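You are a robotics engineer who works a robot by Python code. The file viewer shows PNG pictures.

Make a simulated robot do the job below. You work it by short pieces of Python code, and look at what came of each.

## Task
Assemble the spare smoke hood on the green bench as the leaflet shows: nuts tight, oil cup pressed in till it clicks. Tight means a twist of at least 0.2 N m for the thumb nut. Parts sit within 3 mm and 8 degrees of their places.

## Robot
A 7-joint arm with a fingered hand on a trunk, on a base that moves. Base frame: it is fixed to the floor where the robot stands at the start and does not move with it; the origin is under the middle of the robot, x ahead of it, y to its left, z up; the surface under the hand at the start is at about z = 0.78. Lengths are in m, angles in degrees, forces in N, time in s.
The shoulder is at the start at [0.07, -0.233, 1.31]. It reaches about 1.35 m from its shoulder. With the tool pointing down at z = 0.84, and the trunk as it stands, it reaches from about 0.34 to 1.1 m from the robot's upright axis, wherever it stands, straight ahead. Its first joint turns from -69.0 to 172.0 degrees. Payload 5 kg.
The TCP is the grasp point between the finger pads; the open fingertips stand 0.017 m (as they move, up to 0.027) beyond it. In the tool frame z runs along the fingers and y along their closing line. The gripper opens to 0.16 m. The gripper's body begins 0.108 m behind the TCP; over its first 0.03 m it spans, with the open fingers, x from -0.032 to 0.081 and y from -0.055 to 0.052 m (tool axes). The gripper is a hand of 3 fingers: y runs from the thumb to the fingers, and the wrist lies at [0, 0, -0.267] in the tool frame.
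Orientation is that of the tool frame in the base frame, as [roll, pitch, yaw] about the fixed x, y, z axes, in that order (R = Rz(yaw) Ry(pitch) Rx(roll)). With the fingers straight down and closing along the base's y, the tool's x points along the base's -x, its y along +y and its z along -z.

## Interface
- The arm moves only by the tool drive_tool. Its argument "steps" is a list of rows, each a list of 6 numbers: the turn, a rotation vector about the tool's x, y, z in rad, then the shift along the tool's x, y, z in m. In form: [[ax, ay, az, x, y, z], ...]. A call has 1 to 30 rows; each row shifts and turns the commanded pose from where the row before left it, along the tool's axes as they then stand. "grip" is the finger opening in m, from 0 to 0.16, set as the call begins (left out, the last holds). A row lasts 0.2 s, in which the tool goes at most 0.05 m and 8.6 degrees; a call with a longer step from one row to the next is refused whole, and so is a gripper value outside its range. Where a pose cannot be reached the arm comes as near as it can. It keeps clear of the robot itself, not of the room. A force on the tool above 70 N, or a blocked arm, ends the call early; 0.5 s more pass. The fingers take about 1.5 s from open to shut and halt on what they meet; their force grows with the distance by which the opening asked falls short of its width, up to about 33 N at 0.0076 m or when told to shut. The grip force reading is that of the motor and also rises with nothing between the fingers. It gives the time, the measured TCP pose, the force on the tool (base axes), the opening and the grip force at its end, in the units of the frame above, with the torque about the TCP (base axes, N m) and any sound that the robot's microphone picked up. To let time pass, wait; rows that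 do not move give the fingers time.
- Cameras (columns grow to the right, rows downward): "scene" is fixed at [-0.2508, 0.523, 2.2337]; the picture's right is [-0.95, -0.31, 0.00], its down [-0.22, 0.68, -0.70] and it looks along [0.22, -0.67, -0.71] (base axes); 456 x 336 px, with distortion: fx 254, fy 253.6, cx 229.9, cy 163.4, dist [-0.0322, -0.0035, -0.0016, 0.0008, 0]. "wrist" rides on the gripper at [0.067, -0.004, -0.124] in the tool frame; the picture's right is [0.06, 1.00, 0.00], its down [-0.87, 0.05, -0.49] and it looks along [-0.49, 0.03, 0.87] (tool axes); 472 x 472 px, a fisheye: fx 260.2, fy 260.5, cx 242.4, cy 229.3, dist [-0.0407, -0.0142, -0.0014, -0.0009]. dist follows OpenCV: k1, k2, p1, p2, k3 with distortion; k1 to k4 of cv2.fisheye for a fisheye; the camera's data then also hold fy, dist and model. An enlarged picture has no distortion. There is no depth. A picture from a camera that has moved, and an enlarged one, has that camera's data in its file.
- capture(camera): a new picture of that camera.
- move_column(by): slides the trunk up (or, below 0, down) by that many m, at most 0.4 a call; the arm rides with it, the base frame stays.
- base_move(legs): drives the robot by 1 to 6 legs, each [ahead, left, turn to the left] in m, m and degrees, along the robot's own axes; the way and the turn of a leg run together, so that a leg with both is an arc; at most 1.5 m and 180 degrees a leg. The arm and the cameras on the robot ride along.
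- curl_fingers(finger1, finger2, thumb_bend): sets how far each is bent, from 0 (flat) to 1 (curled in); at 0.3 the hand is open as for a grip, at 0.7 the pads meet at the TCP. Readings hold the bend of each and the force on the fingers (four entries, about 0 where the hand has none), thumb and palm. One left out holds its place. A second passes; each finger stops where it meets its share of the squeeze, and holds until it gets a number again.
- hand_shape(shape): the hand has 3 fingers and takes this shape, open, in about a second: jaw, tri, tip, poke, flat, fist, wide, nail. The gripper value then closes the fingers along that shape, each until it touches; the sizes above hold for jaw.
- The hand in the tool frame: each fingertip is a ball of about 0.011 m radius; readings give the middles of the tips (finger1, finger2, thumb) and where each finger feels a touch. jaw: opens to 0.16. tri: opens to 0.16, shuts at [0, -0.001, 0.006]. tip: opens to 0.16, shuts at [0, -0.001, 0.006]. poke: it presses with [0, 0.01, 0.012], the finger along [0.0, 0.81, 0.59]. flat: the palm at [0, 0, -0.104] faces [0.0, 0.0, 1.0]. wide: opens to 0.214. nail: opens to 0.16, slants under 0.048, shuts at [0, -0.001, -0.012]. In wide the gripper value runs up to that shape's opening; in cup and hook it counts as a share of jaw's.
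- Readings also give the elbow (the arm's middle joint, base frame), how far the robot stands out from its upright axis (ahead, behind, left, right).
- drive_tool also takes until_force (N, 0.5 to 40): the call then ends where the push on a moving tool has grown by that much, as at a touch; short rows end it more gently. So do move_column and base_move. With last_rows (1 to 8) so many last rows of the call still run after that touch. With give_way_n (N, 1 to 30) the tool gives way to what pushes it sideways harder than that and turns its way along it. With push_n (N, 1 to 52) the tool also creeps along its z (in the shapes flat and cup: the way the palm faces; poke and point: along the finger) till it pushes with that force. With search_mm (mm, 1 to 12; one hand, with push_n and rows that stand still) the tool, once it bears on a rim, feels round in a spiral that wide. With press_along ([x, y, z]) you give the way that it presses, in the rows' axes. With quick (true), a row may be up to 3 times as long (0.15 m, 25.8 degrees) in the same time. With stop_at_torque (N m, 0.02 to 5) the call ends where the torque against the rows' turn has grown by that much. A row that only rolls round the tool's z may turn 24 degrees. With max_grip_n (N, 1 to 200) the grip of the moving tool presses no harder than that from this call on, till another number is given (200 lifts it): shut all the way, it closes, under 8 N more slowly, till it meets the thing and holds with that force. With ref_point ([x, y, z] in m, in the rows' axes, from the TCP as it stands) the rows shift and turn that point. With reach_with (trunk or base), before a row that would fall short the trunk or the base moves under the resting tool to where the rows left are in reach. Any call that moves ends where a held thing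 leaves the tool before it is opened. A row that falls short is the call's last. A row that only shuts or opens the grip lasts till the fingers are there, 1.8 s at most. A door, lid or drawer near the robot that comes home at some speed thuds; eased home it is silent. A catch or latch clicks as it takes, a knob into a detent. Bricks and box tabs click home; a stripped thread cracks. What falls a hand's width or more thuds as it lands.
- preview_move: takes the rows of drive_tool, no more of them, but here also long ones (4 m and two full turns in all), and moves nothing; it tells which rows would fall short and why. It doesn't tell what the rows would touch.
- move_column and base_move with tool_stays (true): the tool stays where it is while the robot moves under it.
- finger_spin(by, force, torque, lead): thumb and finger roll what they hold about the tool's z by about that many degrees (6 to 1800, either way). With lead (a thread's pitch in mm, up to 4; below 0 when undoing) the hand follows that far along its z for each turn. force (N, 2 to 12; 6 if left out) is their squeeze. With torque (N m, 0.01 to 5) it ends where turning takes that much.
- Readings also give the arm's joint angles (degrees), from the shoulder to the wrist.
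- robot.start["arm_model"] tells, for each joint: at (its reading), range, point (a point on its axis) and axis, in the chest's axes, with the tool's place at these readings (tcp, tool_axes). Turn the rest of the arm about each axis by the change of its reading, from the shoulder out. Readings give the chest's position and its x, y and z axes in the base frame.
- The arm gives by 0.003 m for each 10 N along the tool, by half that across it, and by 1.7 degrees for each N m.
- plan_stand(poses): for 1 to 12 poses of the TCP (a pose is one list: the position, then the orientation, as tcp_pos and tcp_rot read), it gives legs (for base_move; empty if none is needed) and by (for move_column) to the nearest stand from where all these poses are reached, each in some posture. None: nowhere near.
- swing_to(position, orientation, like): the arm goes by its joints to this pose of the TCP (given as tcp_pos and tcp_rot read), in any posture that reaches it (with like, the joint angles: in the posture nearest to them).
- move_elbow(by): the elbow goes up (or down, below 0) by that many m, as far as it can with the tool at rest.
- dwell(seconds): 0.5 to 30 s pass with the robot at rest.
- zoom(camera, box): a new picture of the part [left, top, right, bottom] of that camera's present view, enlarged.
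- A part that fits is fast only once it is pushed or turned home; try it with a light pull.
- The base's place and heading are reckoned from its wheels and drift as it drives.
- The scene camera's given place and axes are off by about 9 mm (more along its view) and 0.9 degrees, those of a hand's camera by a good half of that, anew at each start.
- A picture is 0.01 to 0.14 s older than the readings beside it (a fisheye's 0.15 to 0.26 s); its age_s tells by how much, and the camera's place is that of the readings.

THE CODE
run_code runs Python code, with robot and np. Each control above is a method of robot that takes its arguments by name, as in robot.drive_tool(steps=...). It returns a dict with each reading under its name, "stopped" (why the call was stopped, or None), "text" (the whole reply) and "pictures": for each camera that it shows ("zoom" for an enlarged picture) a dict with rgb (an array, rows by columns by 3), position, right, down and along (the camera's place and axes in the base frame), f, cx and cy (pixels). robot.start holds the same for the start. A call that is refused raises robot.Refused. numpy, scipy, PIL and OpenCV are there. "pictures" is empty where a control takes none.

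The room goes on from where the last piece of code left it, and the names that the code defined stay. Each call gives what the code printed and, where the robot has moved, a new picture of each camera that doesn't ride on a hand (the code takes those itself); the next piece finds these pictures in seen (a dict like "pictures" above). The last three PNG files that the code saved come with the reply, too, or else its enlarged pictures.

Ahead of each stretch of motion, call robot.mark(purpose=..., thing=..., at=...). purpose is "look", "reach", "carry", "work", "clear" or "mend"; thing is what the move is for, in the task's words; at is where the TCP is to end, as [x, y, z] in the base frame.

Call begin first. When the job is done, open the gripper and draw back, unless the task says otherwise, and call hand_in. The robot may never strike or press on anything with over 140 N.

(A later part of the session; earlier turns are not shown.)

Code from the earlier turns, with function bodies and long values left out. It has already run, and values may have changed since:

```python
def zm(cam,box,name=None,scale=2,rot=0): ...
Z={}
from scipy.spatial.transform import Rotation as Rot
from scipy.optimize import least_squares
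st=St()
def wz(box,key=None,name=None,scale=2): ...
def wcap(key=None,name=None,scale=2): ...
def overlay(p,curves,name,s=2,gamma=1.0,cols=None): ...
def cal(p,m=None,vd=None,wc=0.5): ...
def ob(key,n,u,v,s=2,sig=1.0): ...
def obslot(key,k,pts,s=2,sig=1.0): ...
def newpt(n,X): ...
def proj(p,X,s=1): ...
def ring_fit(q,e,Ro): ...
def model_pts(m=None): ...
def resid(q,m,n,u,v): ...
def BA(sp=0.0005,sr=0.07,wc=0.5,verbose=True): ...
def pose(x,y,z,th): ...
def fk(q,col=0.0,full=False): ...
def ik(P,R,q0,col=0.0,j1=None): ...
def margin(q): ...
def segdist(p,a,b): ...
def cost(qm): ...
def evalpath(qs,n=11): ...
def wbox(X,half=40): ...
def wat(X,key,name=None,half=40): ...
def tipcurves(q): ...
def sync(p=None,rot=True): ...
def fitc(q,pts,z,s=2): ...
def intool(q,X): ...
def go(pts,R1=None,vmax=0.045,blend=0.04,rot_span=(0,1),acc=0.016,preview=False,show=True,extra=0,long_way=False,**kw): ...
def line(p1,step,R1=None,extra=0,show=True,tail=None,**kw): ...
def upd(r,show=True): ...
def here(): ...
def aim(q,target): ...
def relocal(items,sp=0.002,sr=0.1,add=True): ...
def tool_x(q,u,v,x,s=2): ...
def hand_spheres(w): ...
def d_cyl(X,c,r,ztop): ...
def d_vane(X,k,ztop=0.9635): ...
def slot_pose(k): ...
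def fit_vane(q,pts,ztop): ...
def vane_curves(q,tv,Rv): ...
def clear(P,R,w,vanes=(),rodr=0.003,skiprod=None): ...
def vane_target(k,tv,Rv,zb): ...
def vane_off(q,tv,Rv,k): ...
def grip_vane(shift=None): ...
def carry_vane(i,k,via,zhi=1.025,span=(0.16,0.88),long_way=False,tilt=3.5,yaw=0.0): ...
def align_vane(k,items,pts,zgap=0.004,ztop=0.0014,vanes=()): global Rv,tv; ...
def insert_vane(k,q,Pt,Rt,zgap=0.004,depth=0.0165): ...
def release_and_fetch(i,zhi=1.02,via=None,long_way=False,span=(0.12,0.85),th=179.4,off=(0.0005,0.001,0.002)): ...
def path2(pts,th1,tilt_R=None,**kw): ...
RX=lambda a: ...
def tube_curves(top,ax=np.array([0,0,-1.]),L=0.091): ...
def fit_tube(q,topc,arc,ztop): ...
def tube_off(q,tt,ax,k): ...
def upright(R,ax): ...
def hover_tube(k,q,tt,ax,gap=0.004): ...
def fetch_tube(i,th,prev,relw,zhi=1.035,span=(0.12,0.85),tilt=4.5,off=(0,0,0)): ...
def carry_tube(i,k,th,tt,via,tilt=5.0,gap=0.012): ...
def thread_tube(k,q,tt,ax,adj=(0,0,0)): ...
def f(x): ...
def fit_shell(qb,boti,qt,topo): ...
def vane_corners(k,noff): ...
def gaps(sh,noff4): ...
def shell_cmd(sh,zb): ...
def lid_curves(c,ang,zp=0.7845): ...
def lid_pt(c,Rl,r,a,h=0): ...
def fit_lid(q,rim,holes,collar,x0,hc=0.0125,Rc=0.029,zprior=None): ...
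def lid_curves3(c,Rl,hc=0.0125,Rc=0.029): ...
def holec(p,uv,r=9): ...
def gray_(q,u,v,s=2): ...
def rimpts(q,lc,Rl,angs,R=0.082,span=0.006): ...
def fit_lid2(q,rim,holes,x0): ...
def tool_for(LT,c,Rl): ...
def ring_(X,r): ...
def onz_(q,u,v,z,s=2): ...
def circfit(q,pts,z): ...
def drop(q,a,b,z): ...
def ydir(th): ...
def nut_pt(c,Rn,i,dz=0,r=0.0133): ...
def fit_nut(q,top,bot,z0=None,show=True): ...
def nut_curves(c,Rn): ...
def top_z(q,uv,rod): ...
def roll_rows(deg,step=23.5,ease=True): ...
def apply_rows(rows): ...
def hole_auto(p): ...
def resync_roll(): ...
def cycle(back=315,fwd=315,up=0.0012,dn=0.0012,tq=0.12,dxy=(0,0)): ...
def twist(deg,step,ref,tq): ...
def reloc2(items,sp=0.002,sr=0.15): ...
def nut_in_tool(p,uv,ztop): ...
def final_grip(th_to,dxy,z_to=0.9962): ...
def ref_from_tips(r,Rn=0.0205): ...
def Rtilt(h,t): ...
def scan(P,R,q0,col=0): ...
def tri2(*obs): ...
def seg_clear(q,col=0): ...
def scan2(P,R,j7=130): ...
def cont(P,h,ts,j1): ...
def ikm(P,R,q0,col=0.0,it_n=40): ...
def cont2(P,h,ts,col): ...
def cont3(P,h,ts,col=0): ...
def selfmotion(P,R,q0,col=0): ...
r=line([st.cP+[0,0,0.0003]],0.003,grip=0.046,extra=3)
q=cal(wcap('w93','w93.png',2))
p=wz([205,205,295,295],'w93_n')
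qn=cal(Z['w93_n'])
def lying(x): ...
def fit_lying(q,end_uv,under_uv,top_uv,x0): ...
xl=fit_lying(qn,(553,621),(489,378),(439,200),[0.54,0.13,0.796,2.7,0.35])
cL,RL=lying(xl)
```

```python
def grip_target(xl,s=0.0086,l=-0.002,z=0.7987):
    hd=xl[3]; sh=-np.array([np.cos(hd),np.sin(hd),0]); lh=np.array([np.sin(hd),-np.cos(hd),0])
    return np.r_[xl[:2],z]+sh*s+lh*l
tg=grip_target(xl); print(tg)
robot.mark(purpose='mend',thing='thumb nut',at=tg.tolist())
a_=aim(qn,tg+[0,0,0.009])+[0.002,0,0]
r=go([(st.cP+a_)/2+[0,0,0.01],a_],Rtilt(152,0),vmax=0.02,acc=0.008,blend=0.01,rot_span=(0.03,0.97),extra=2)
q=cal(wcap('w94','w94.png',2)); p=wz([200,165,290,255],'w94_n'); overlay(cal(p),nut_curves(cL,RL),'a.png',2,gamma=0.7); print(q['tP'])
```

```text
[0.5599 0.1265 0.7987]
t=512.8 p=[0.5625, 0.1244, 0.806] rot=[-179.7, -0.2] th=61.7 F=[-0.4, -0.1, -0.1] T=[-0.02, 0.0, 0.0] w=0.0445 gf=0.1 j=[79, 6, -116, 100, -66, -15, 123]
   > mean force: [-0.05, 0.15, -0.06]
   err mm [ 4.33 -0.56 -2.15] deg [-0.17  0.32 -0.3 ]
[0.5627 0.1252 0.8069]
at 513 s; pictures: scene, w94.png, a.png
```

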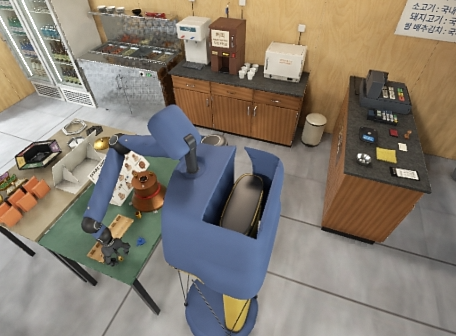

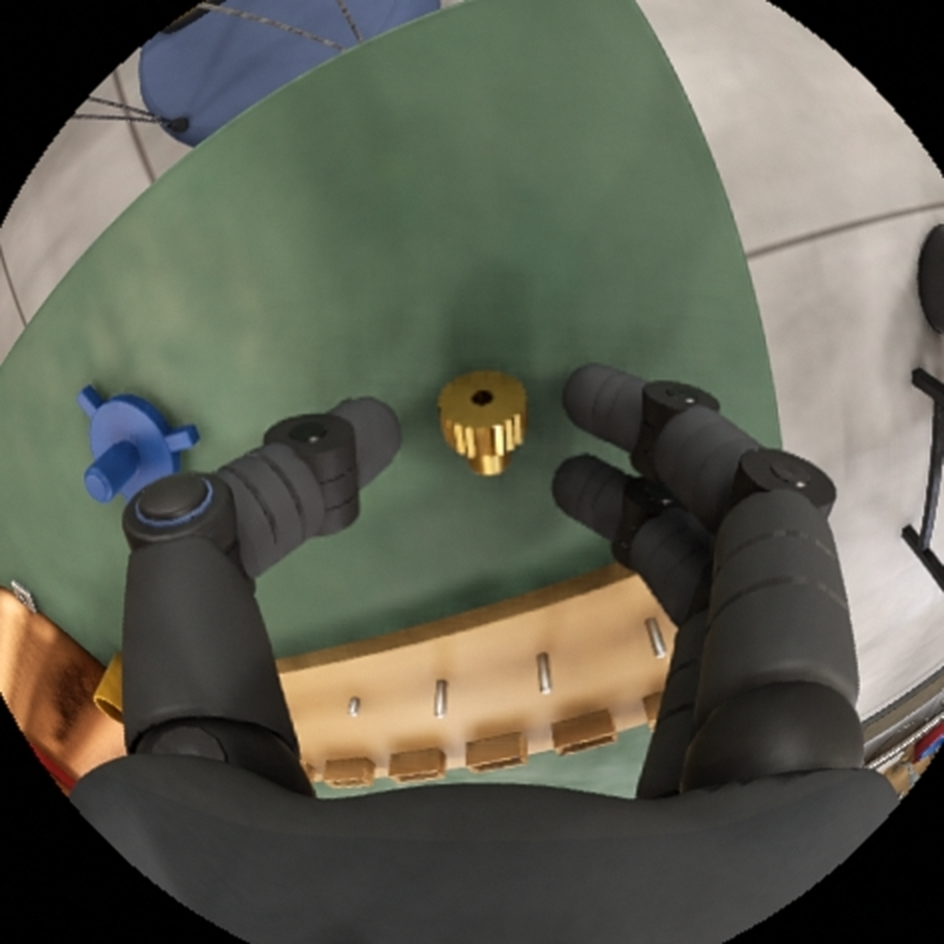

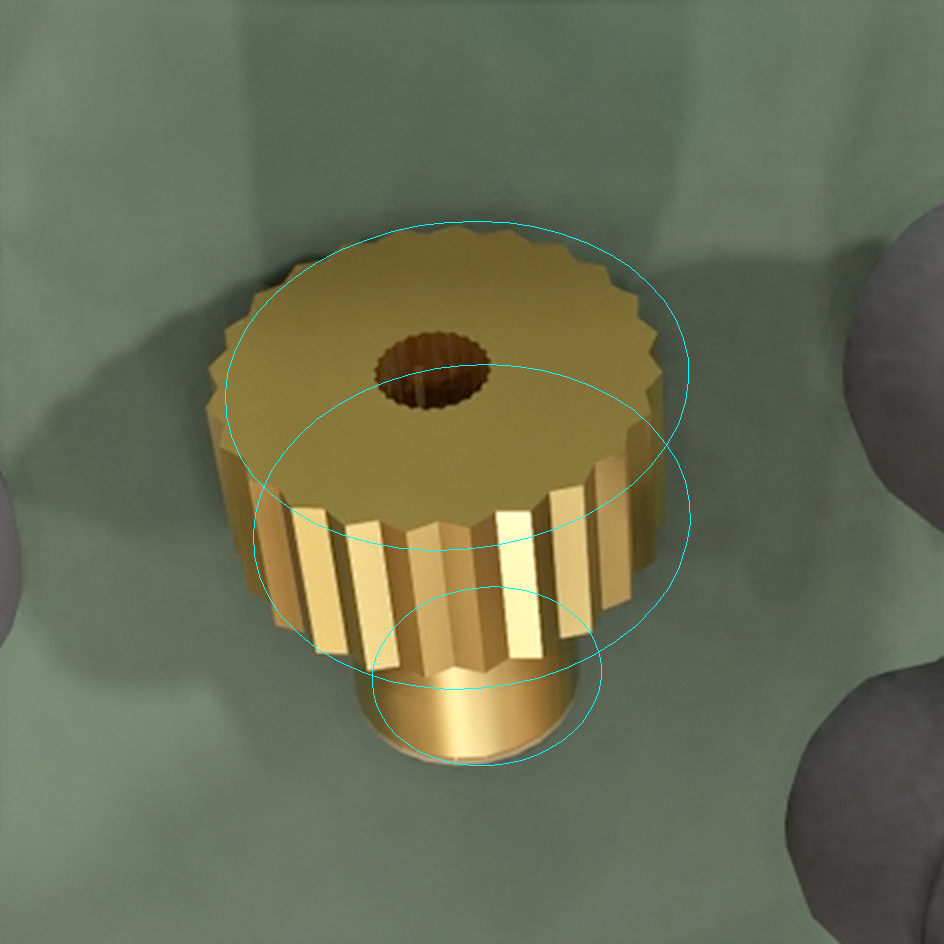

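```python
def fit_nut2(q,top,bot,c0,R0,extra=(),show=True):
    best=None
    for sp in range(0,360,45):
        Rb=R0@Rot.from_euler('z',sp,degrees=True).as_matrix()
        mk=lambda x:Rot.from_rotvec(x[3:]).as_matrix()@Rb
        def f(x):
            Rn=mk(x); r=[]
            for d,dz in((top,0),(bot,0.012)):
                for i,uv in d.items(): r+=list(proj(q,nut_pt(x[:3],Rn,i,dz),2)[0]-uv)
            for u,uv in extra: r+=list(proj(q,x[:3]-Rn[:,2]*u,2)[0]-uv)
            return np.array(r)
        s=least_squares(f,[*c0,0,0,0],x_scale=[1e-3]*3+[0.01]*3,loss='soft_l1',f_scale=1.5)
        if best is None or s.cost<best[0]: best=(s.cost,s.x[:3],mk(s.x),s.fun.std())
    _,c,Rn,rms=best; ct=q['tR'].T@(c-q['tP']); ax=q['tR'].T@(-Rn[:,2])
    if show: print('top',np.round(c,4),'up',np.round(Rn[:,2],4),'rms',round(rms,2),'| in tool top',np.round(ct,4),'axis',np.round(ax,4),'stem end',np.round(ct+0.027*ax,4))
    return c,Rn,ct,ax
qn=cal(Z['w94_n'])
top={12:(406,533),11:(471,527),10:(532,510),9:(583,484),8:(626,451),7:(652,413),6:(663,372),5:(658,333),4:(638,296),3:(607,266),13:(345,525),14:(292,506),15:(249,480),16:(219,446),17:(206,407),18:(209,367),19:(226,329)}
bot={12:(425,676),11:(485,673),10:(543,657),9:(592,632),13:(368,670),14:(317,653),15:(276,626)}
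c_,R_,ct_,ax_=fit_nut2(qn,top,bot,cL,RL,[(0,(433,371))])
up=R_[:,2]; xl=np.r_[c_,np.arctan2(up[1],up[0]),np.arcsin(up[2])]; print(np.degrees(xl[3:]))
tg=grip_target(xl); print(tg,tg-qn['tP'])
wz([305,295,350,340],'w94_p3','a.png'); wz([205,315,290,365],'w94_p12','b.png')
```

```text
top [0.5523 0.1299 0.7946] up [-0.89    0.326   0.3188] rms 0.73 | in tool top [ 0.0113 -0.0007  0.0124] axis [-0.9388  0.1382  0.3156] stem end [-0.014   0.003   0.0209]
[159.8828  18.5895]
[0.5597 0.1251 0.7987] [-0.003  -0.0001 -0.0082]
at 513 s; pictures: a.png, b.png
```

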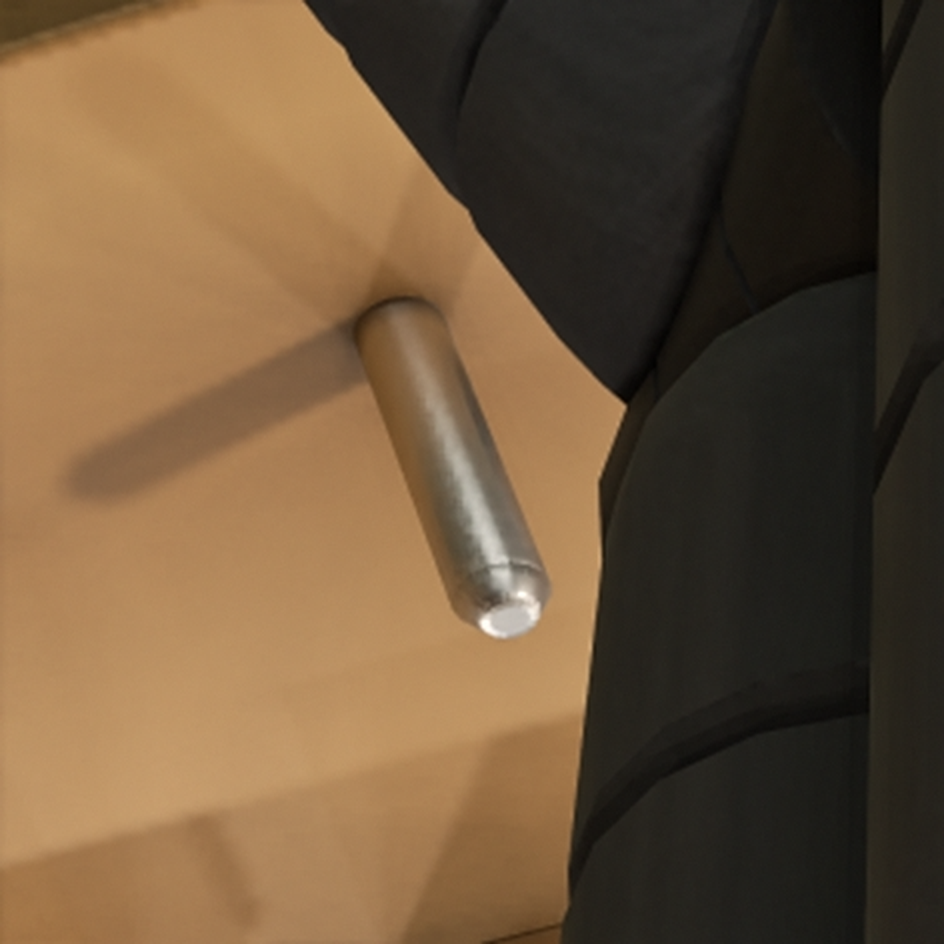

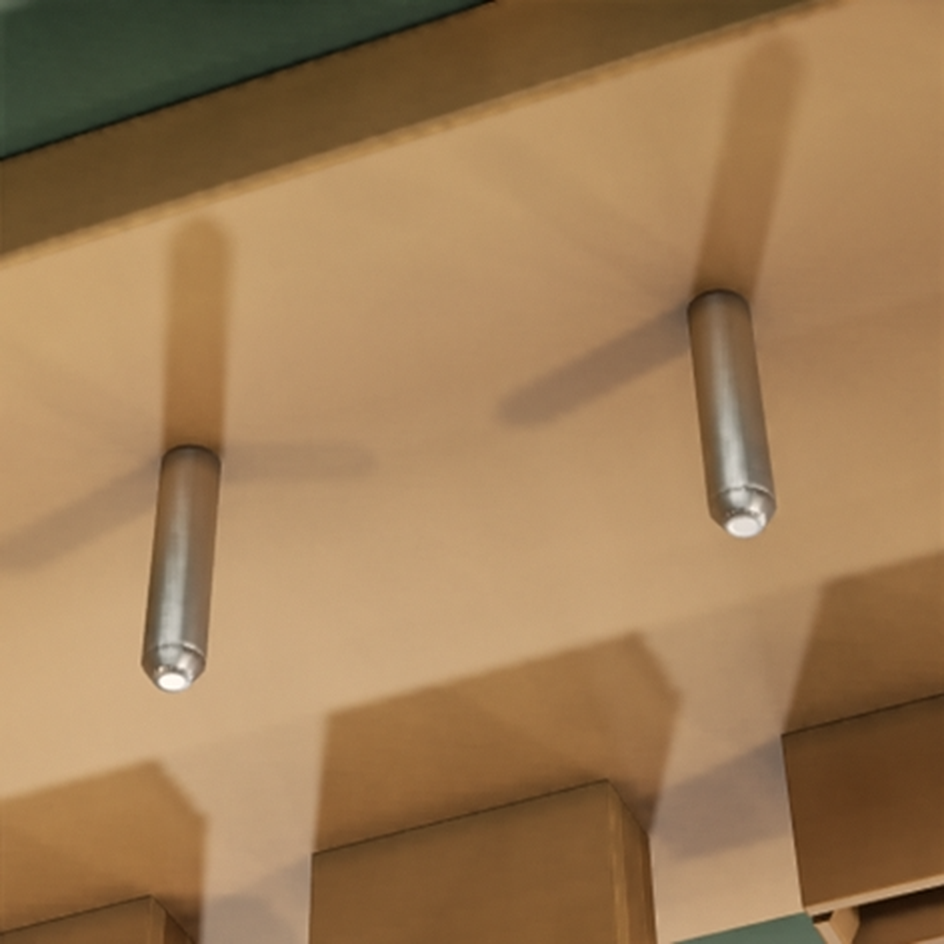

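```python
d=np.array([-0.0031,0.0002,0])
r=line([st.cP+d+[0,0,-0.004],st.cP+d+[0,0,-0.013]],[0.003,0.0025],until_force=2.0,grip=0.036); print(r['finger forces'],r['fingertips'])
q=cal(wcap('w95')); p=wz([200,175,290,265],'w95_n'); overlay(cal(p),nut_curves(c_,R_),'a.png',2,gamma=0.7); print(q['tP'],q['tR'].T@(c_-q['tP']))
```

```text
t=514.5 p=[0.5599, 0.1261, 0.7983] rot=[180.0, 0.2] th=61.6 F=[-0.9, 0.2, 1.2] T=[-0.01, 0.04, 0.0] w=0.0363 gf=0.0 j=[79, 6, -116, 100, -65, -16, 122]
   > stopped in row 6: touch
   err mm [ 4.83  0.94 -0.  ] deg [-0.09 -0.18 -0.4 ]
[0.2, 0.0, 0.0, 0.1, 0.2, 0.1] [[0.015, 0.028, 0.0062], [-0.0149, 0.0278, 0.0058], [-0.0005, -0.0282, 0.0049]]
[0.5601 0.1263 0.7978] [ 0.0086 -0.0005  0.0032]
at 514 s; pictures: scene, a.png
```

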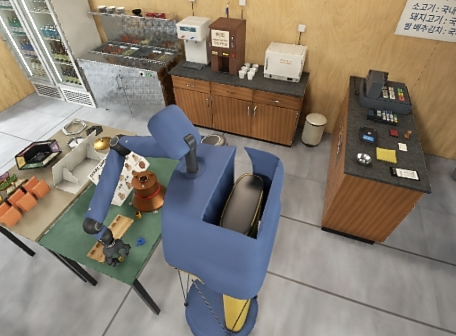

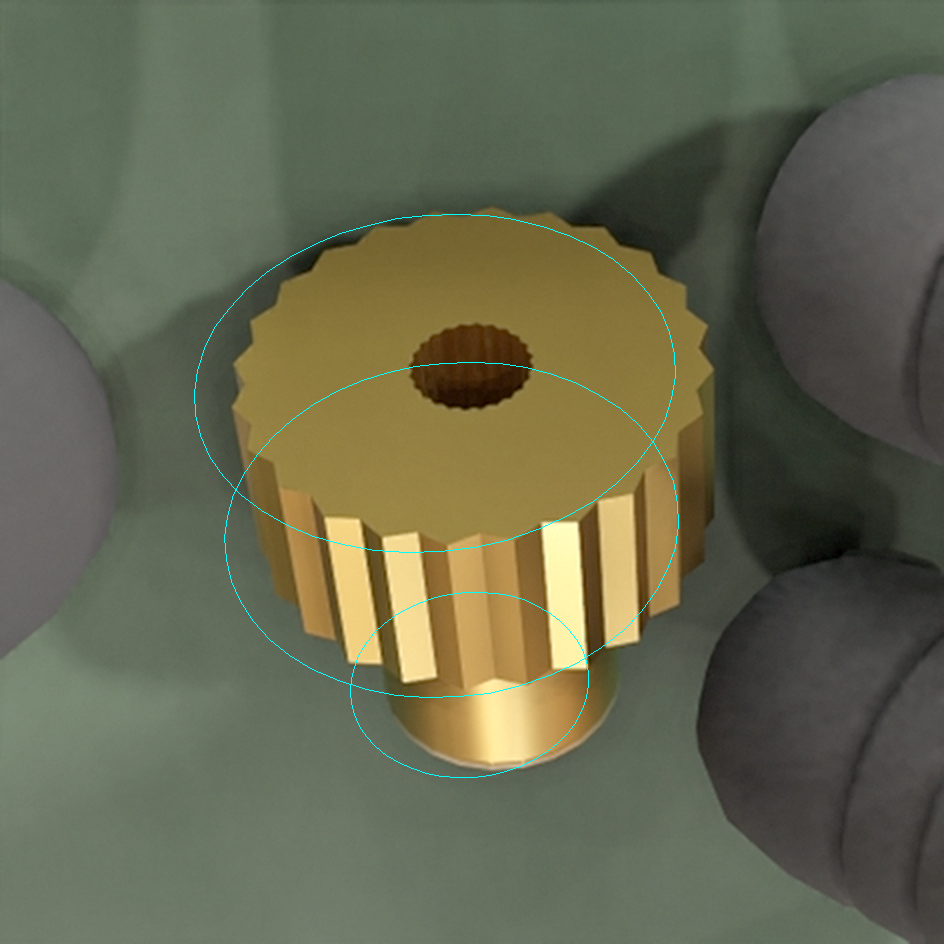

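```python
r=upd(robot.drive_tool(steps=[[0]*6]*2,grip=0.0,max_grip_n=9)); print(r['fingertips'],r['finger forces'])
q=cal(wcap('w96')); p=wz([200,175,290,265],'w96_n'); overlay(cal(p),[],'a.png',2,gamma=0.7); print(q['tP'])
```

```text
t=515.4 p=[0.5581, 0.1262, 0.7994] rot=[180.0, 0.2] th=61.6 F=[-0.9, -0.6, 1.8] T=[-0.01, 0.02, 0.0] w=0.0204 gf=0.9 j=[79, 5, -116, 100, -65, -16, 122]
   > mean force: [0.02, 0.12, 0.37]
   > touch: [[0.0102, 0.0116, 0.0068], [-0.0155, 0.0112, 0.0087], [0.0012, -0.0174, 0.0108]]
[[0.0157, 0.0205, 0.0062], [-0.0151, 0.0213, 0.0062], [0.0005, -0.0221, 0.0041]] [0.7, 0.6, 0.1, 0.0, 1.9, 0.1]
[0.559  0.1266 0.7991]
at 515 s; pictures: scene, a.png
```

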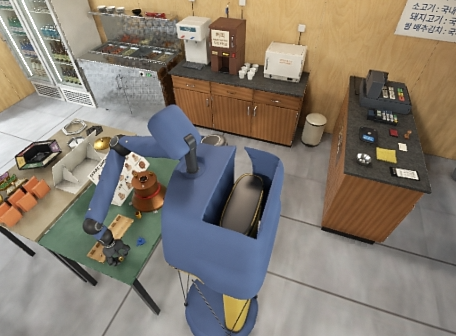

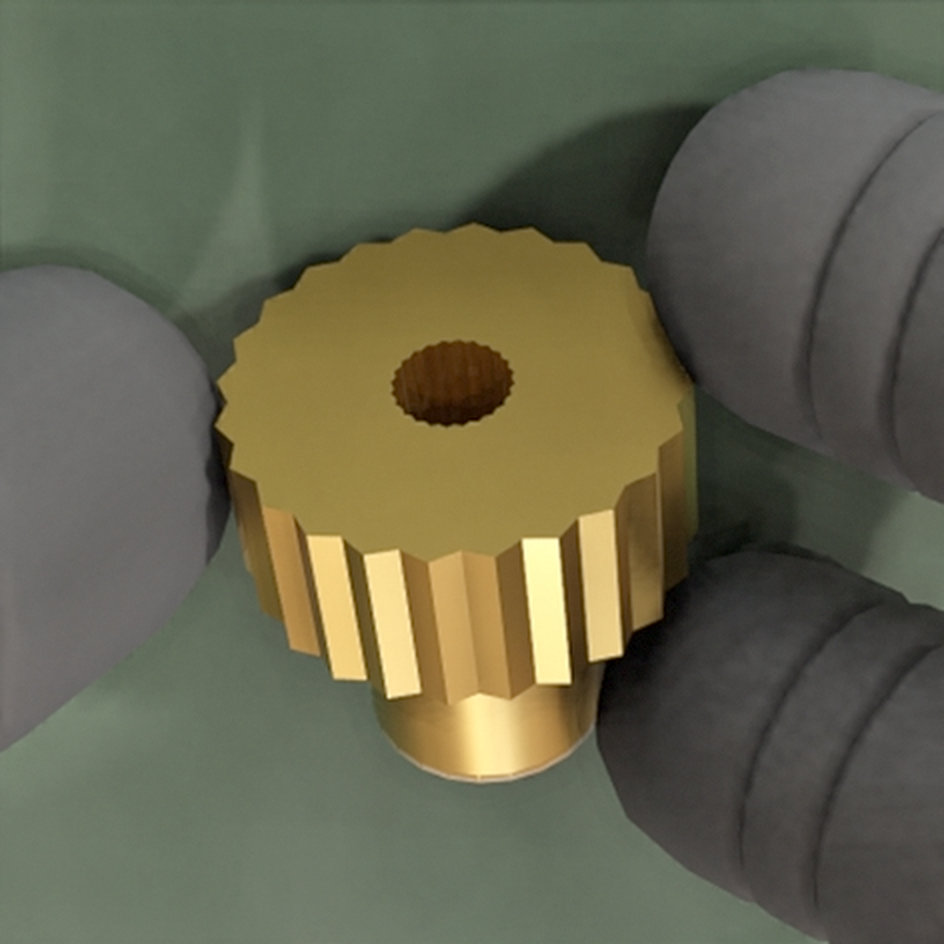

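```python
r=upd(robot.drive_tool(steps=[[0]*6]*3)); print(r['fingertips'],r['finger forces'])
p=wz([200,175,290,265],'w97_n'); overlay(cal(p),[],'a.png',2,gamma=0.7)
if r['finger_force']>6 and min(r['finger forces'][0],r['finger forces'][1])>1:
    r=go([st.cP+[0,0,0.012]],vmax=0.005,acc=0.003,extra=2); print(r['fingertips'],r['finger forces'])
    q=cal(wcap('w98')); p=wz([200,175,290,265],'w98_n'); overlay(cal(p),[],'b.png',2,gamma=0.7); print(q['tP'])
```

```text
t=516.5 p=[0.558, 0.1264, 0.7997] rot=[180.0, 0.2] th=61.6 F=[0.3, -0.7, 1.8] T=[0.01, 0.0, -0.01] w=0.0176 gf=6.5 j=[79, 5, -116, 100, -65, -16, 122]
   > mean force: [-0.2, 0.12, 0.93]
   > touch: [[0.0082, 0.0157, 0.0086], [-0.012, 0.0118, 0.0081], [0.0001, -0.0087, 0.0052]]
[[0.0158, 0.0186, 0.006], [-0.0149, 0.0185, 0.0057], [0.0007, -0.0185, 0.0042]] [3.2, 2.8, 0.1, 0.0, 4.3, 0.0]
t=517.8 p=[0.5573, 0.1255, 0.8113] rot=[180.0, 0.2] th=61.6 F=[0.7, 0.2, -1.7] T=[0.01, 0.0, 0.0] w=0.0157 gf=8.8 j=[79, 6, -115, 101, -66, -16, 123]
   > mean force: [0.45, -0.04, -0.91]
   > touch: [[0.0052, 0.014, 0.0069], [-0.0106, 0.0145, 0.0061], [-0.0002, -0.0078, 0.0054]]
   err mm [2.23 0.34 1.  ] deg [-0.09 -0.18 -0.4 ]
[[0.0152, 0.0136, 0.005], [-0.0149, 0.0185, 0.0057], [-0.0002, -0.0173, 0.0043]] [1.8, 6.8, 0.1, 0.0, 6.2, 0.1]
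[0.558  0.1264 0.8109]
at 518 s; pictures: scene, a.png, b.png
```

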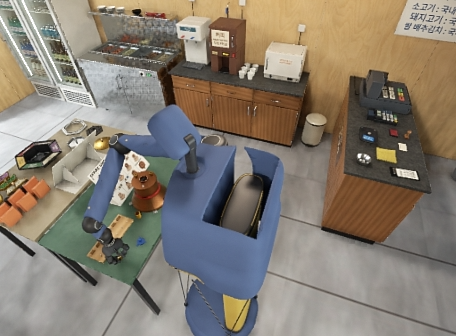

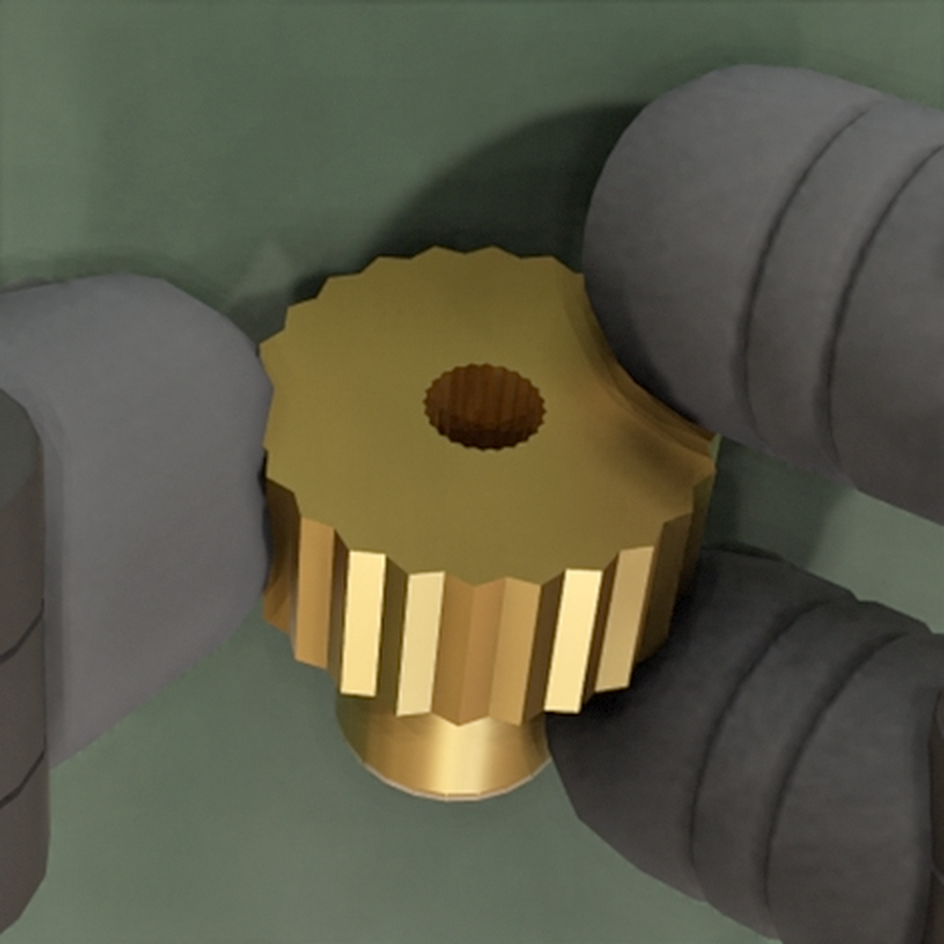

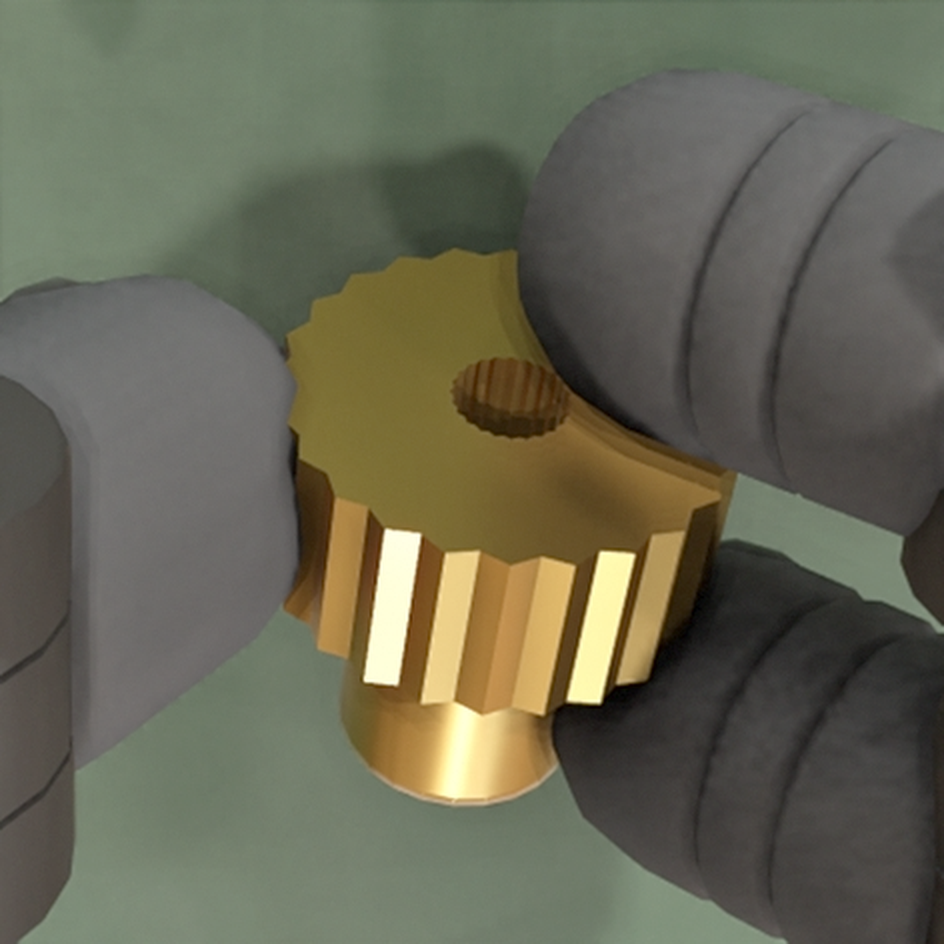

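```python
qn=cal(Z['w98_n'])
top={8:(720,501),9:(686,531),10:(636,553),11:(576,563),12:(511,564),13:(445,553),14:(385,528),15:(331,496),16:(299,459),19:(286,336),20:(310,302),21:(348,277),22:(398,257),23:(457,248)}
bot={9:(648,682),10:(603,703),11:(545,714),12:(483,714),13:(420,704),14:(363,682),15:(318,650)}
c_,R_,ct_,ax_=fit_nut2(qn,top,bot,c_+[0,0,0.012],R_,[(0,(511,397))])
overlay(qn,nut_curves(c_,R_),'a.png',2,gamma=0.7)
qp=cal(Z['w94_p3']); qq=cal(Z['w94_p12'])
def peg(q,base,tip):
    B=onz_(q,*base,0.7912); o,d=gray_(q,*tip,2); t=(B[:2]-o[:2])@d[:2]/(d[:2]@d[:2]); return np.round(B,4),np.round(o+t*d,4)
print(peg(qp,(400,330),(509,619)),peg(qq,(719,308),(743,525)),peg(qq,(191,463),(173,681)))
overlay(cal(Z['w87_pegs']),[],'b.png',2)
print(np.round([onz_(qq,*uv,0.7912) for uv in((313,853),(608,780),(782,736))],4))
```

```text
top [0.5538 0.1332 0.8066] up [-0.8217  0.5055  0.2632] rms 1.5 | in tool top [0.0069 0.0039 0.0043] axis [-0.9626 -0.0526  0.2657] stem end [-0.0191  0.0025  0.0115]
(array([0.6752, 0.1519, 0.7912]), array([0.6752, 0.1518, 0.8109])) (array([0.674 , 0.1024, 0.7912]), array([0.6739, 0.1022, 0.8112])) (array([0.6733, 0.0525, 0.7912]), array([0.6734, 0.0526, 0.8111]))
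[[0.7322 0.0357 0.7912]
 [0.733  0.0674 0.7912]
 [0.7334 0.0854 0.7912]]
at 518 s; pictures: a.png, b.png
```

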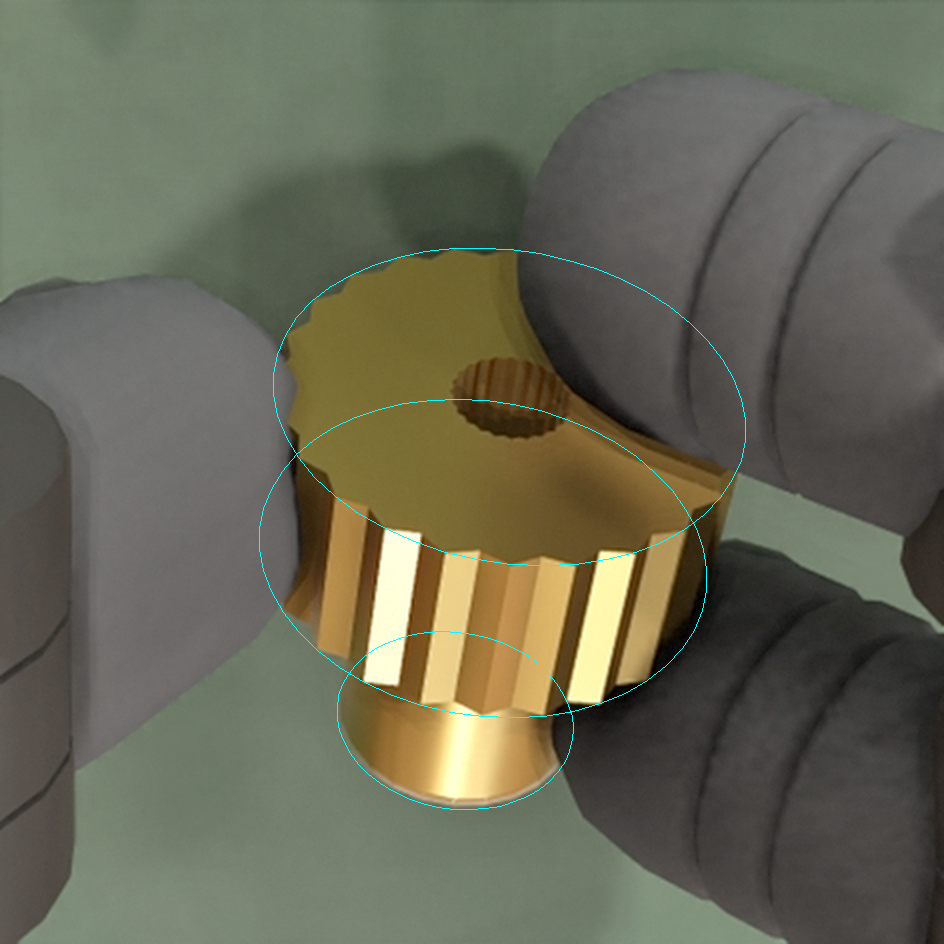

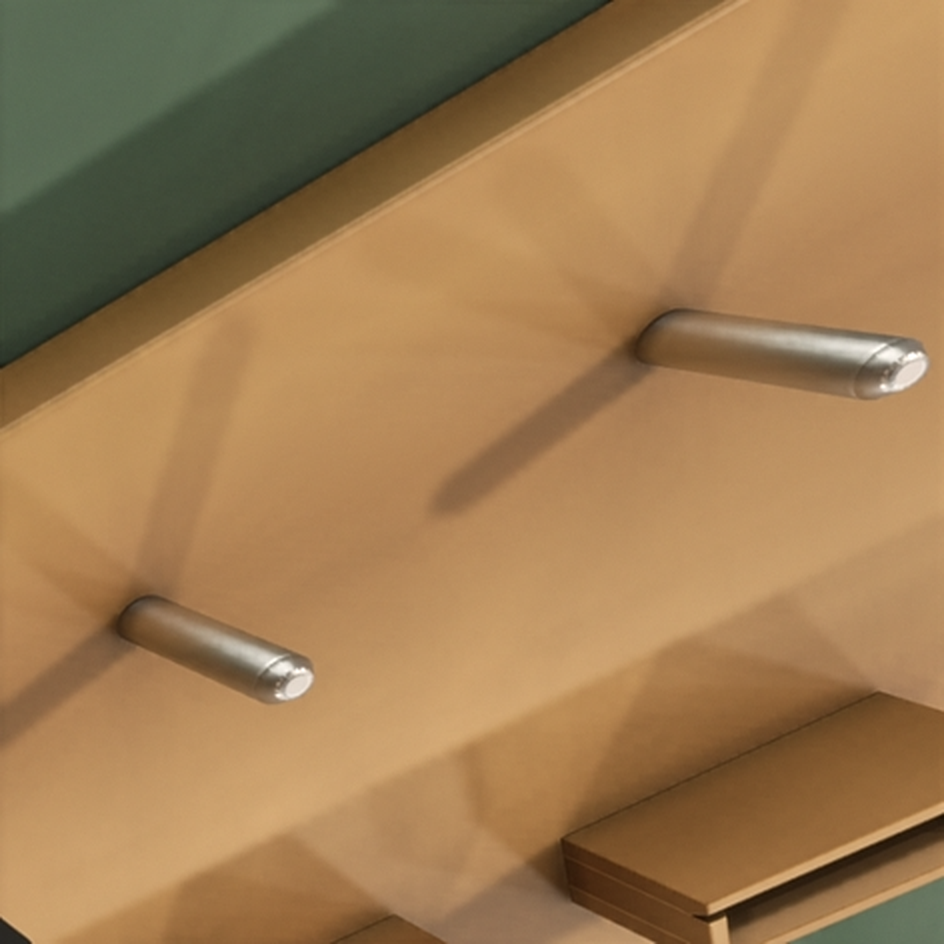

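```python
PEG=np.array([0.6752,0.1518,0.811])
def R_for_axis(ax,h):
    "tool rotation that makes the in-tool axis point straight down, tool z toward heading h"
    e3=-ax/np.linalg.norm(ax); e1=np.array([0,0,1.])-e3*e3[2]; e1/=np.linalg.norm(e1); Bt=np.c_[e1,np.cross(e3,e1),e3]
    w1=ydir(h); w3=np.array([0,0,1.]); return np.c_[w1,np.cross(w3,w1),w3]@Bt.T
def d_box(X,lo,hi): return np.linalg.norm(np.maximum(np.maximum(np.array(lo)-X,X-np.array(hi)),0),axis=1)
def rack_clear(P,R,w):
    S=hand_spheres(w)
    B=np.array([[x,y,z,0.0] for x in(-0.035,0.0,0.081) for y in np.linspace(-0.057,0.057,7) for z in np.linspace(-0.104,-0.2,8)])
    S=np.r_[S,B]; X=P+S[:,:3]@R.T; out={}
    out['board']=(d_box(X,[0.642,-0.127,0.7],[0.77,0.182,0.7912])-S[:,3]).min()
    out['slots']=min((d_box(X,[0.733,0.0355+0.05*k,0.7],[0.748,0.0675+0.05*k,0.803])-S[:,3]).min() for k in range(-3,3))
    out['pegs']=min((d_cyl(X,np.array([0.674,y]),0.003,0.811)-S[:,3]).min() for y in(0.0525,0.1024))
    return {k:round(float(v)*1000,1) for k,v in out.items()}
for h in(130,135,140,145):
    Rp=R_for_axis(ax_,h); P=PEG-[0,0,0.006]-Rp@(ct_+0.027*ax_)
    q_=ikm(P,Rp,[68,2,-125,45,-40,85,100])
    print(h,np.round(P,4),rack_clear(P,Rp,0.018),rack_clear(P,Rp,0.03),np.round(q_).astype(int).tolist(),seg_clear(q_)[0])
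```

```text
130 [0.6764 0.1449 0.8263] {'board': 9.0, 'slots': 6.0, 'pegs': 7.3} {'board': 9.7, 'slots': 4.7, 'pegs': 10.1} [66, 12, -110, 55, -42, 68, 101] {'hood': 0.074, 'bench': 0.047, 'leaf': 0.074}
135 [0.677  0.145  0.8263] {'board': 9.0, 'slots': 6.0, 'pegs': 6.2} {'board': 9.7, 'slots': 4.9, 'pegs': 7.5} [68, 8, -117, 51, -40, 75, 100] {'hood': 0.101, 'bench': 0.047, 'leaf': 0.087}
140 [0.6776 0.1452 0.8263] {'board': 9.0, 'slots': 6.0, 'pegs': 5.3} {'board': 9.7, 'slots': 5.1, 'pegs': 5.6} [70, 4, -125, 47, -36, 82, 101] {'hood': 0.124, 'bench': 0.047, 'leaf': 0.104}
145 [0.6781 0.1454 0.8263] {'board': 9.0, 'slots': 6.0, 'pegs': 5.0} {'board': 9.7, 'slots': 5.3, 'pegs': 4.6} [71, 1, -131, 44, -29, 88, 104] {'hood': 0.142, 'bench': 0.047, 'leaf': 0.117}
at 518 s; pictures: none, as the robot has not moved
```

```python
Rp=R_for_axis(ax_,135); P=PEG+[0,0,0.007]-Rp@(ct_+0.027*ax_)
a_=aim(qn,P)
robot.mark(purpose='mend',thing='thumb nut',at=(P-[0,0,0.013]).tolist())
r=go([st.cP+[0.015,0.003,0.04],a_+[-0.015,0,0.014],a_],Rp,vmax=0.02,acc=0.006,blend=0.02,rot_span=(0.03,0.95),extra=2)
print(r['fingertips'],r['finger forces'],seg_clear(np.array(r['joint angles'])))
q=cal(wcap('w99','w99.png',2)); p=wz([195,185,305,295],'w99_n'); overlay(cal(p),[ring_(PEG-[0,0,0.0198],0.0027),ring_(PEG-[0,0,0.0025],0.0027)],'a.png',2,gamma=0.7); print(q['tP'],P)
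```

```text
t=521.7 p=[0.6787, 0.1426, 0.8404] rot=[169.2, -74.3] th=45.1 F=[0.3, 0.3, -0.5] T=[0.02, 0.02, 0.02] w=0.0135 gf=6.3 j=[67, 8, -110, 49, -58, 71, 87]
   > mean force: [0.02, 0.33, -0.26]
   > touch: [[0.0065, 0.0143, 0.0072], [-0.0094, 0.0135, 0.0066], [0.001, -0.0081, 0.0058]]
   err mm [ 4.67 -1.12  1.72] deg [-0.08  0.07 -0.74]
[[0.0152, 0.0147, 0.0056], [-0.015, 0.0176, 0.0059], [-0.0002, -0.0173, 0.0043]] [1.3, 7.0, 0.0, 0.0, 4.9, 0.0] ({'hood': 0.11, 'bench': 0.062, 'leaf': 0.094}, [0.58, -0.27, 1.24])
[0.6782 0.1436 0.8394] [0.677  0.145  0.8393]
at 522 s; pictures: scene, w99.png, a.png
```

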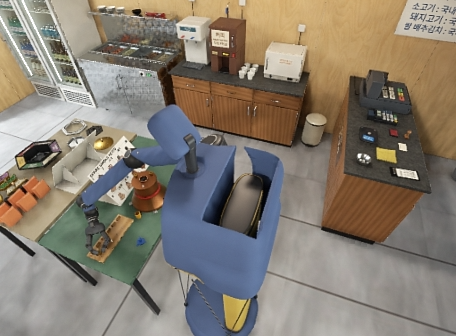

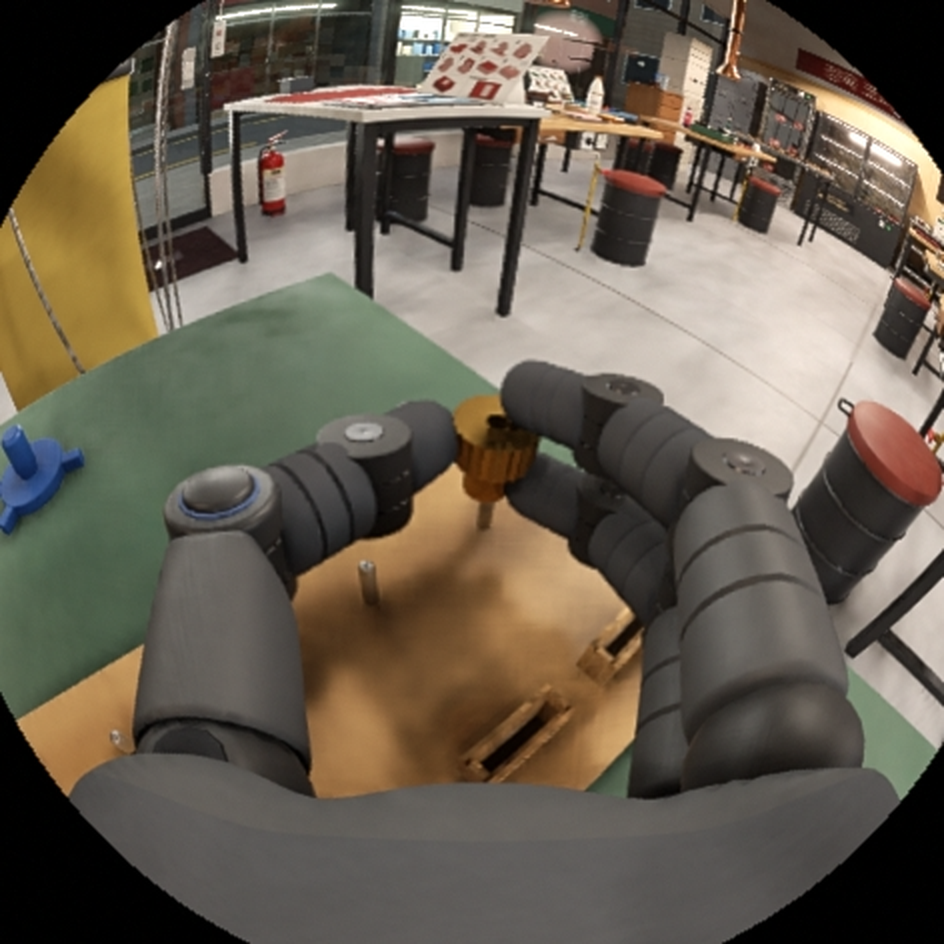

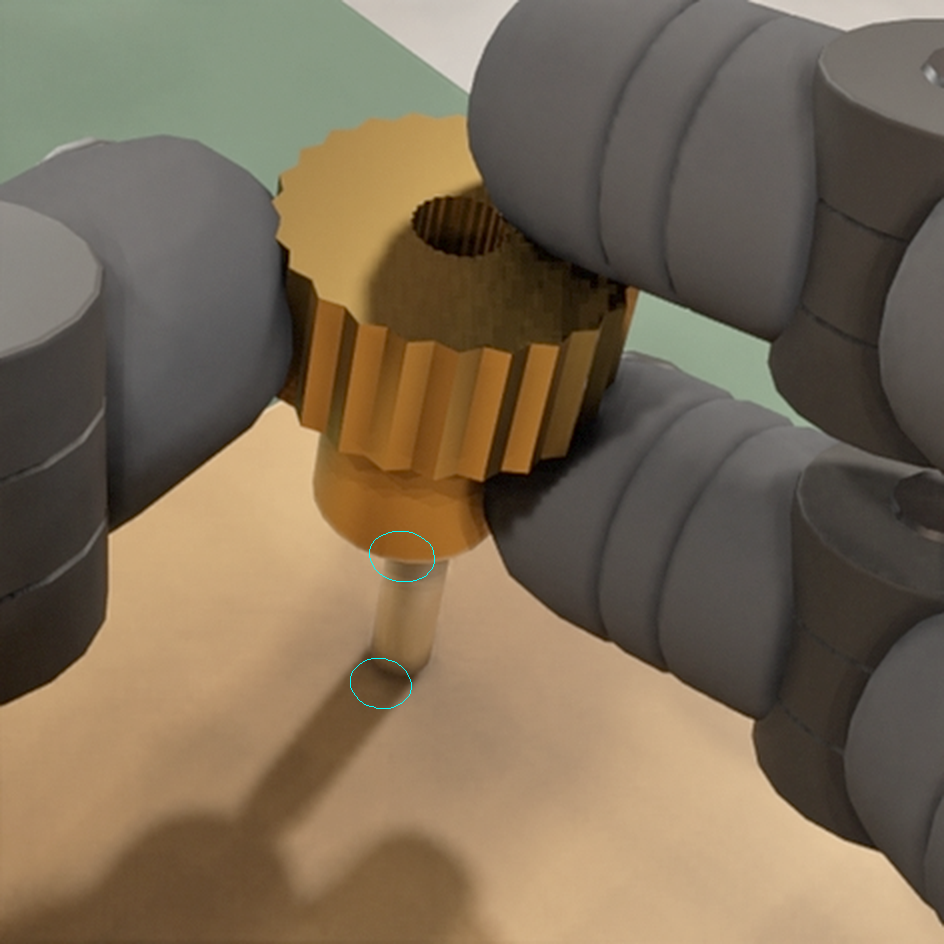

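```python
p2=wz([165,272,205,312],'w99_p2'); overlay(cal(p2),[],'a.png',2,gamma=0.7)
p1=wz([42,352,82,392],'w99_p1'); overlay(cal(p1),[],'b.png',2,gamma=0.7)
ps=zm('scene',[86,238,106,256],'s.png',2); Z['s99']=ps
```

```text
at 522 s; pictures: a.png, b.png, s.png
```

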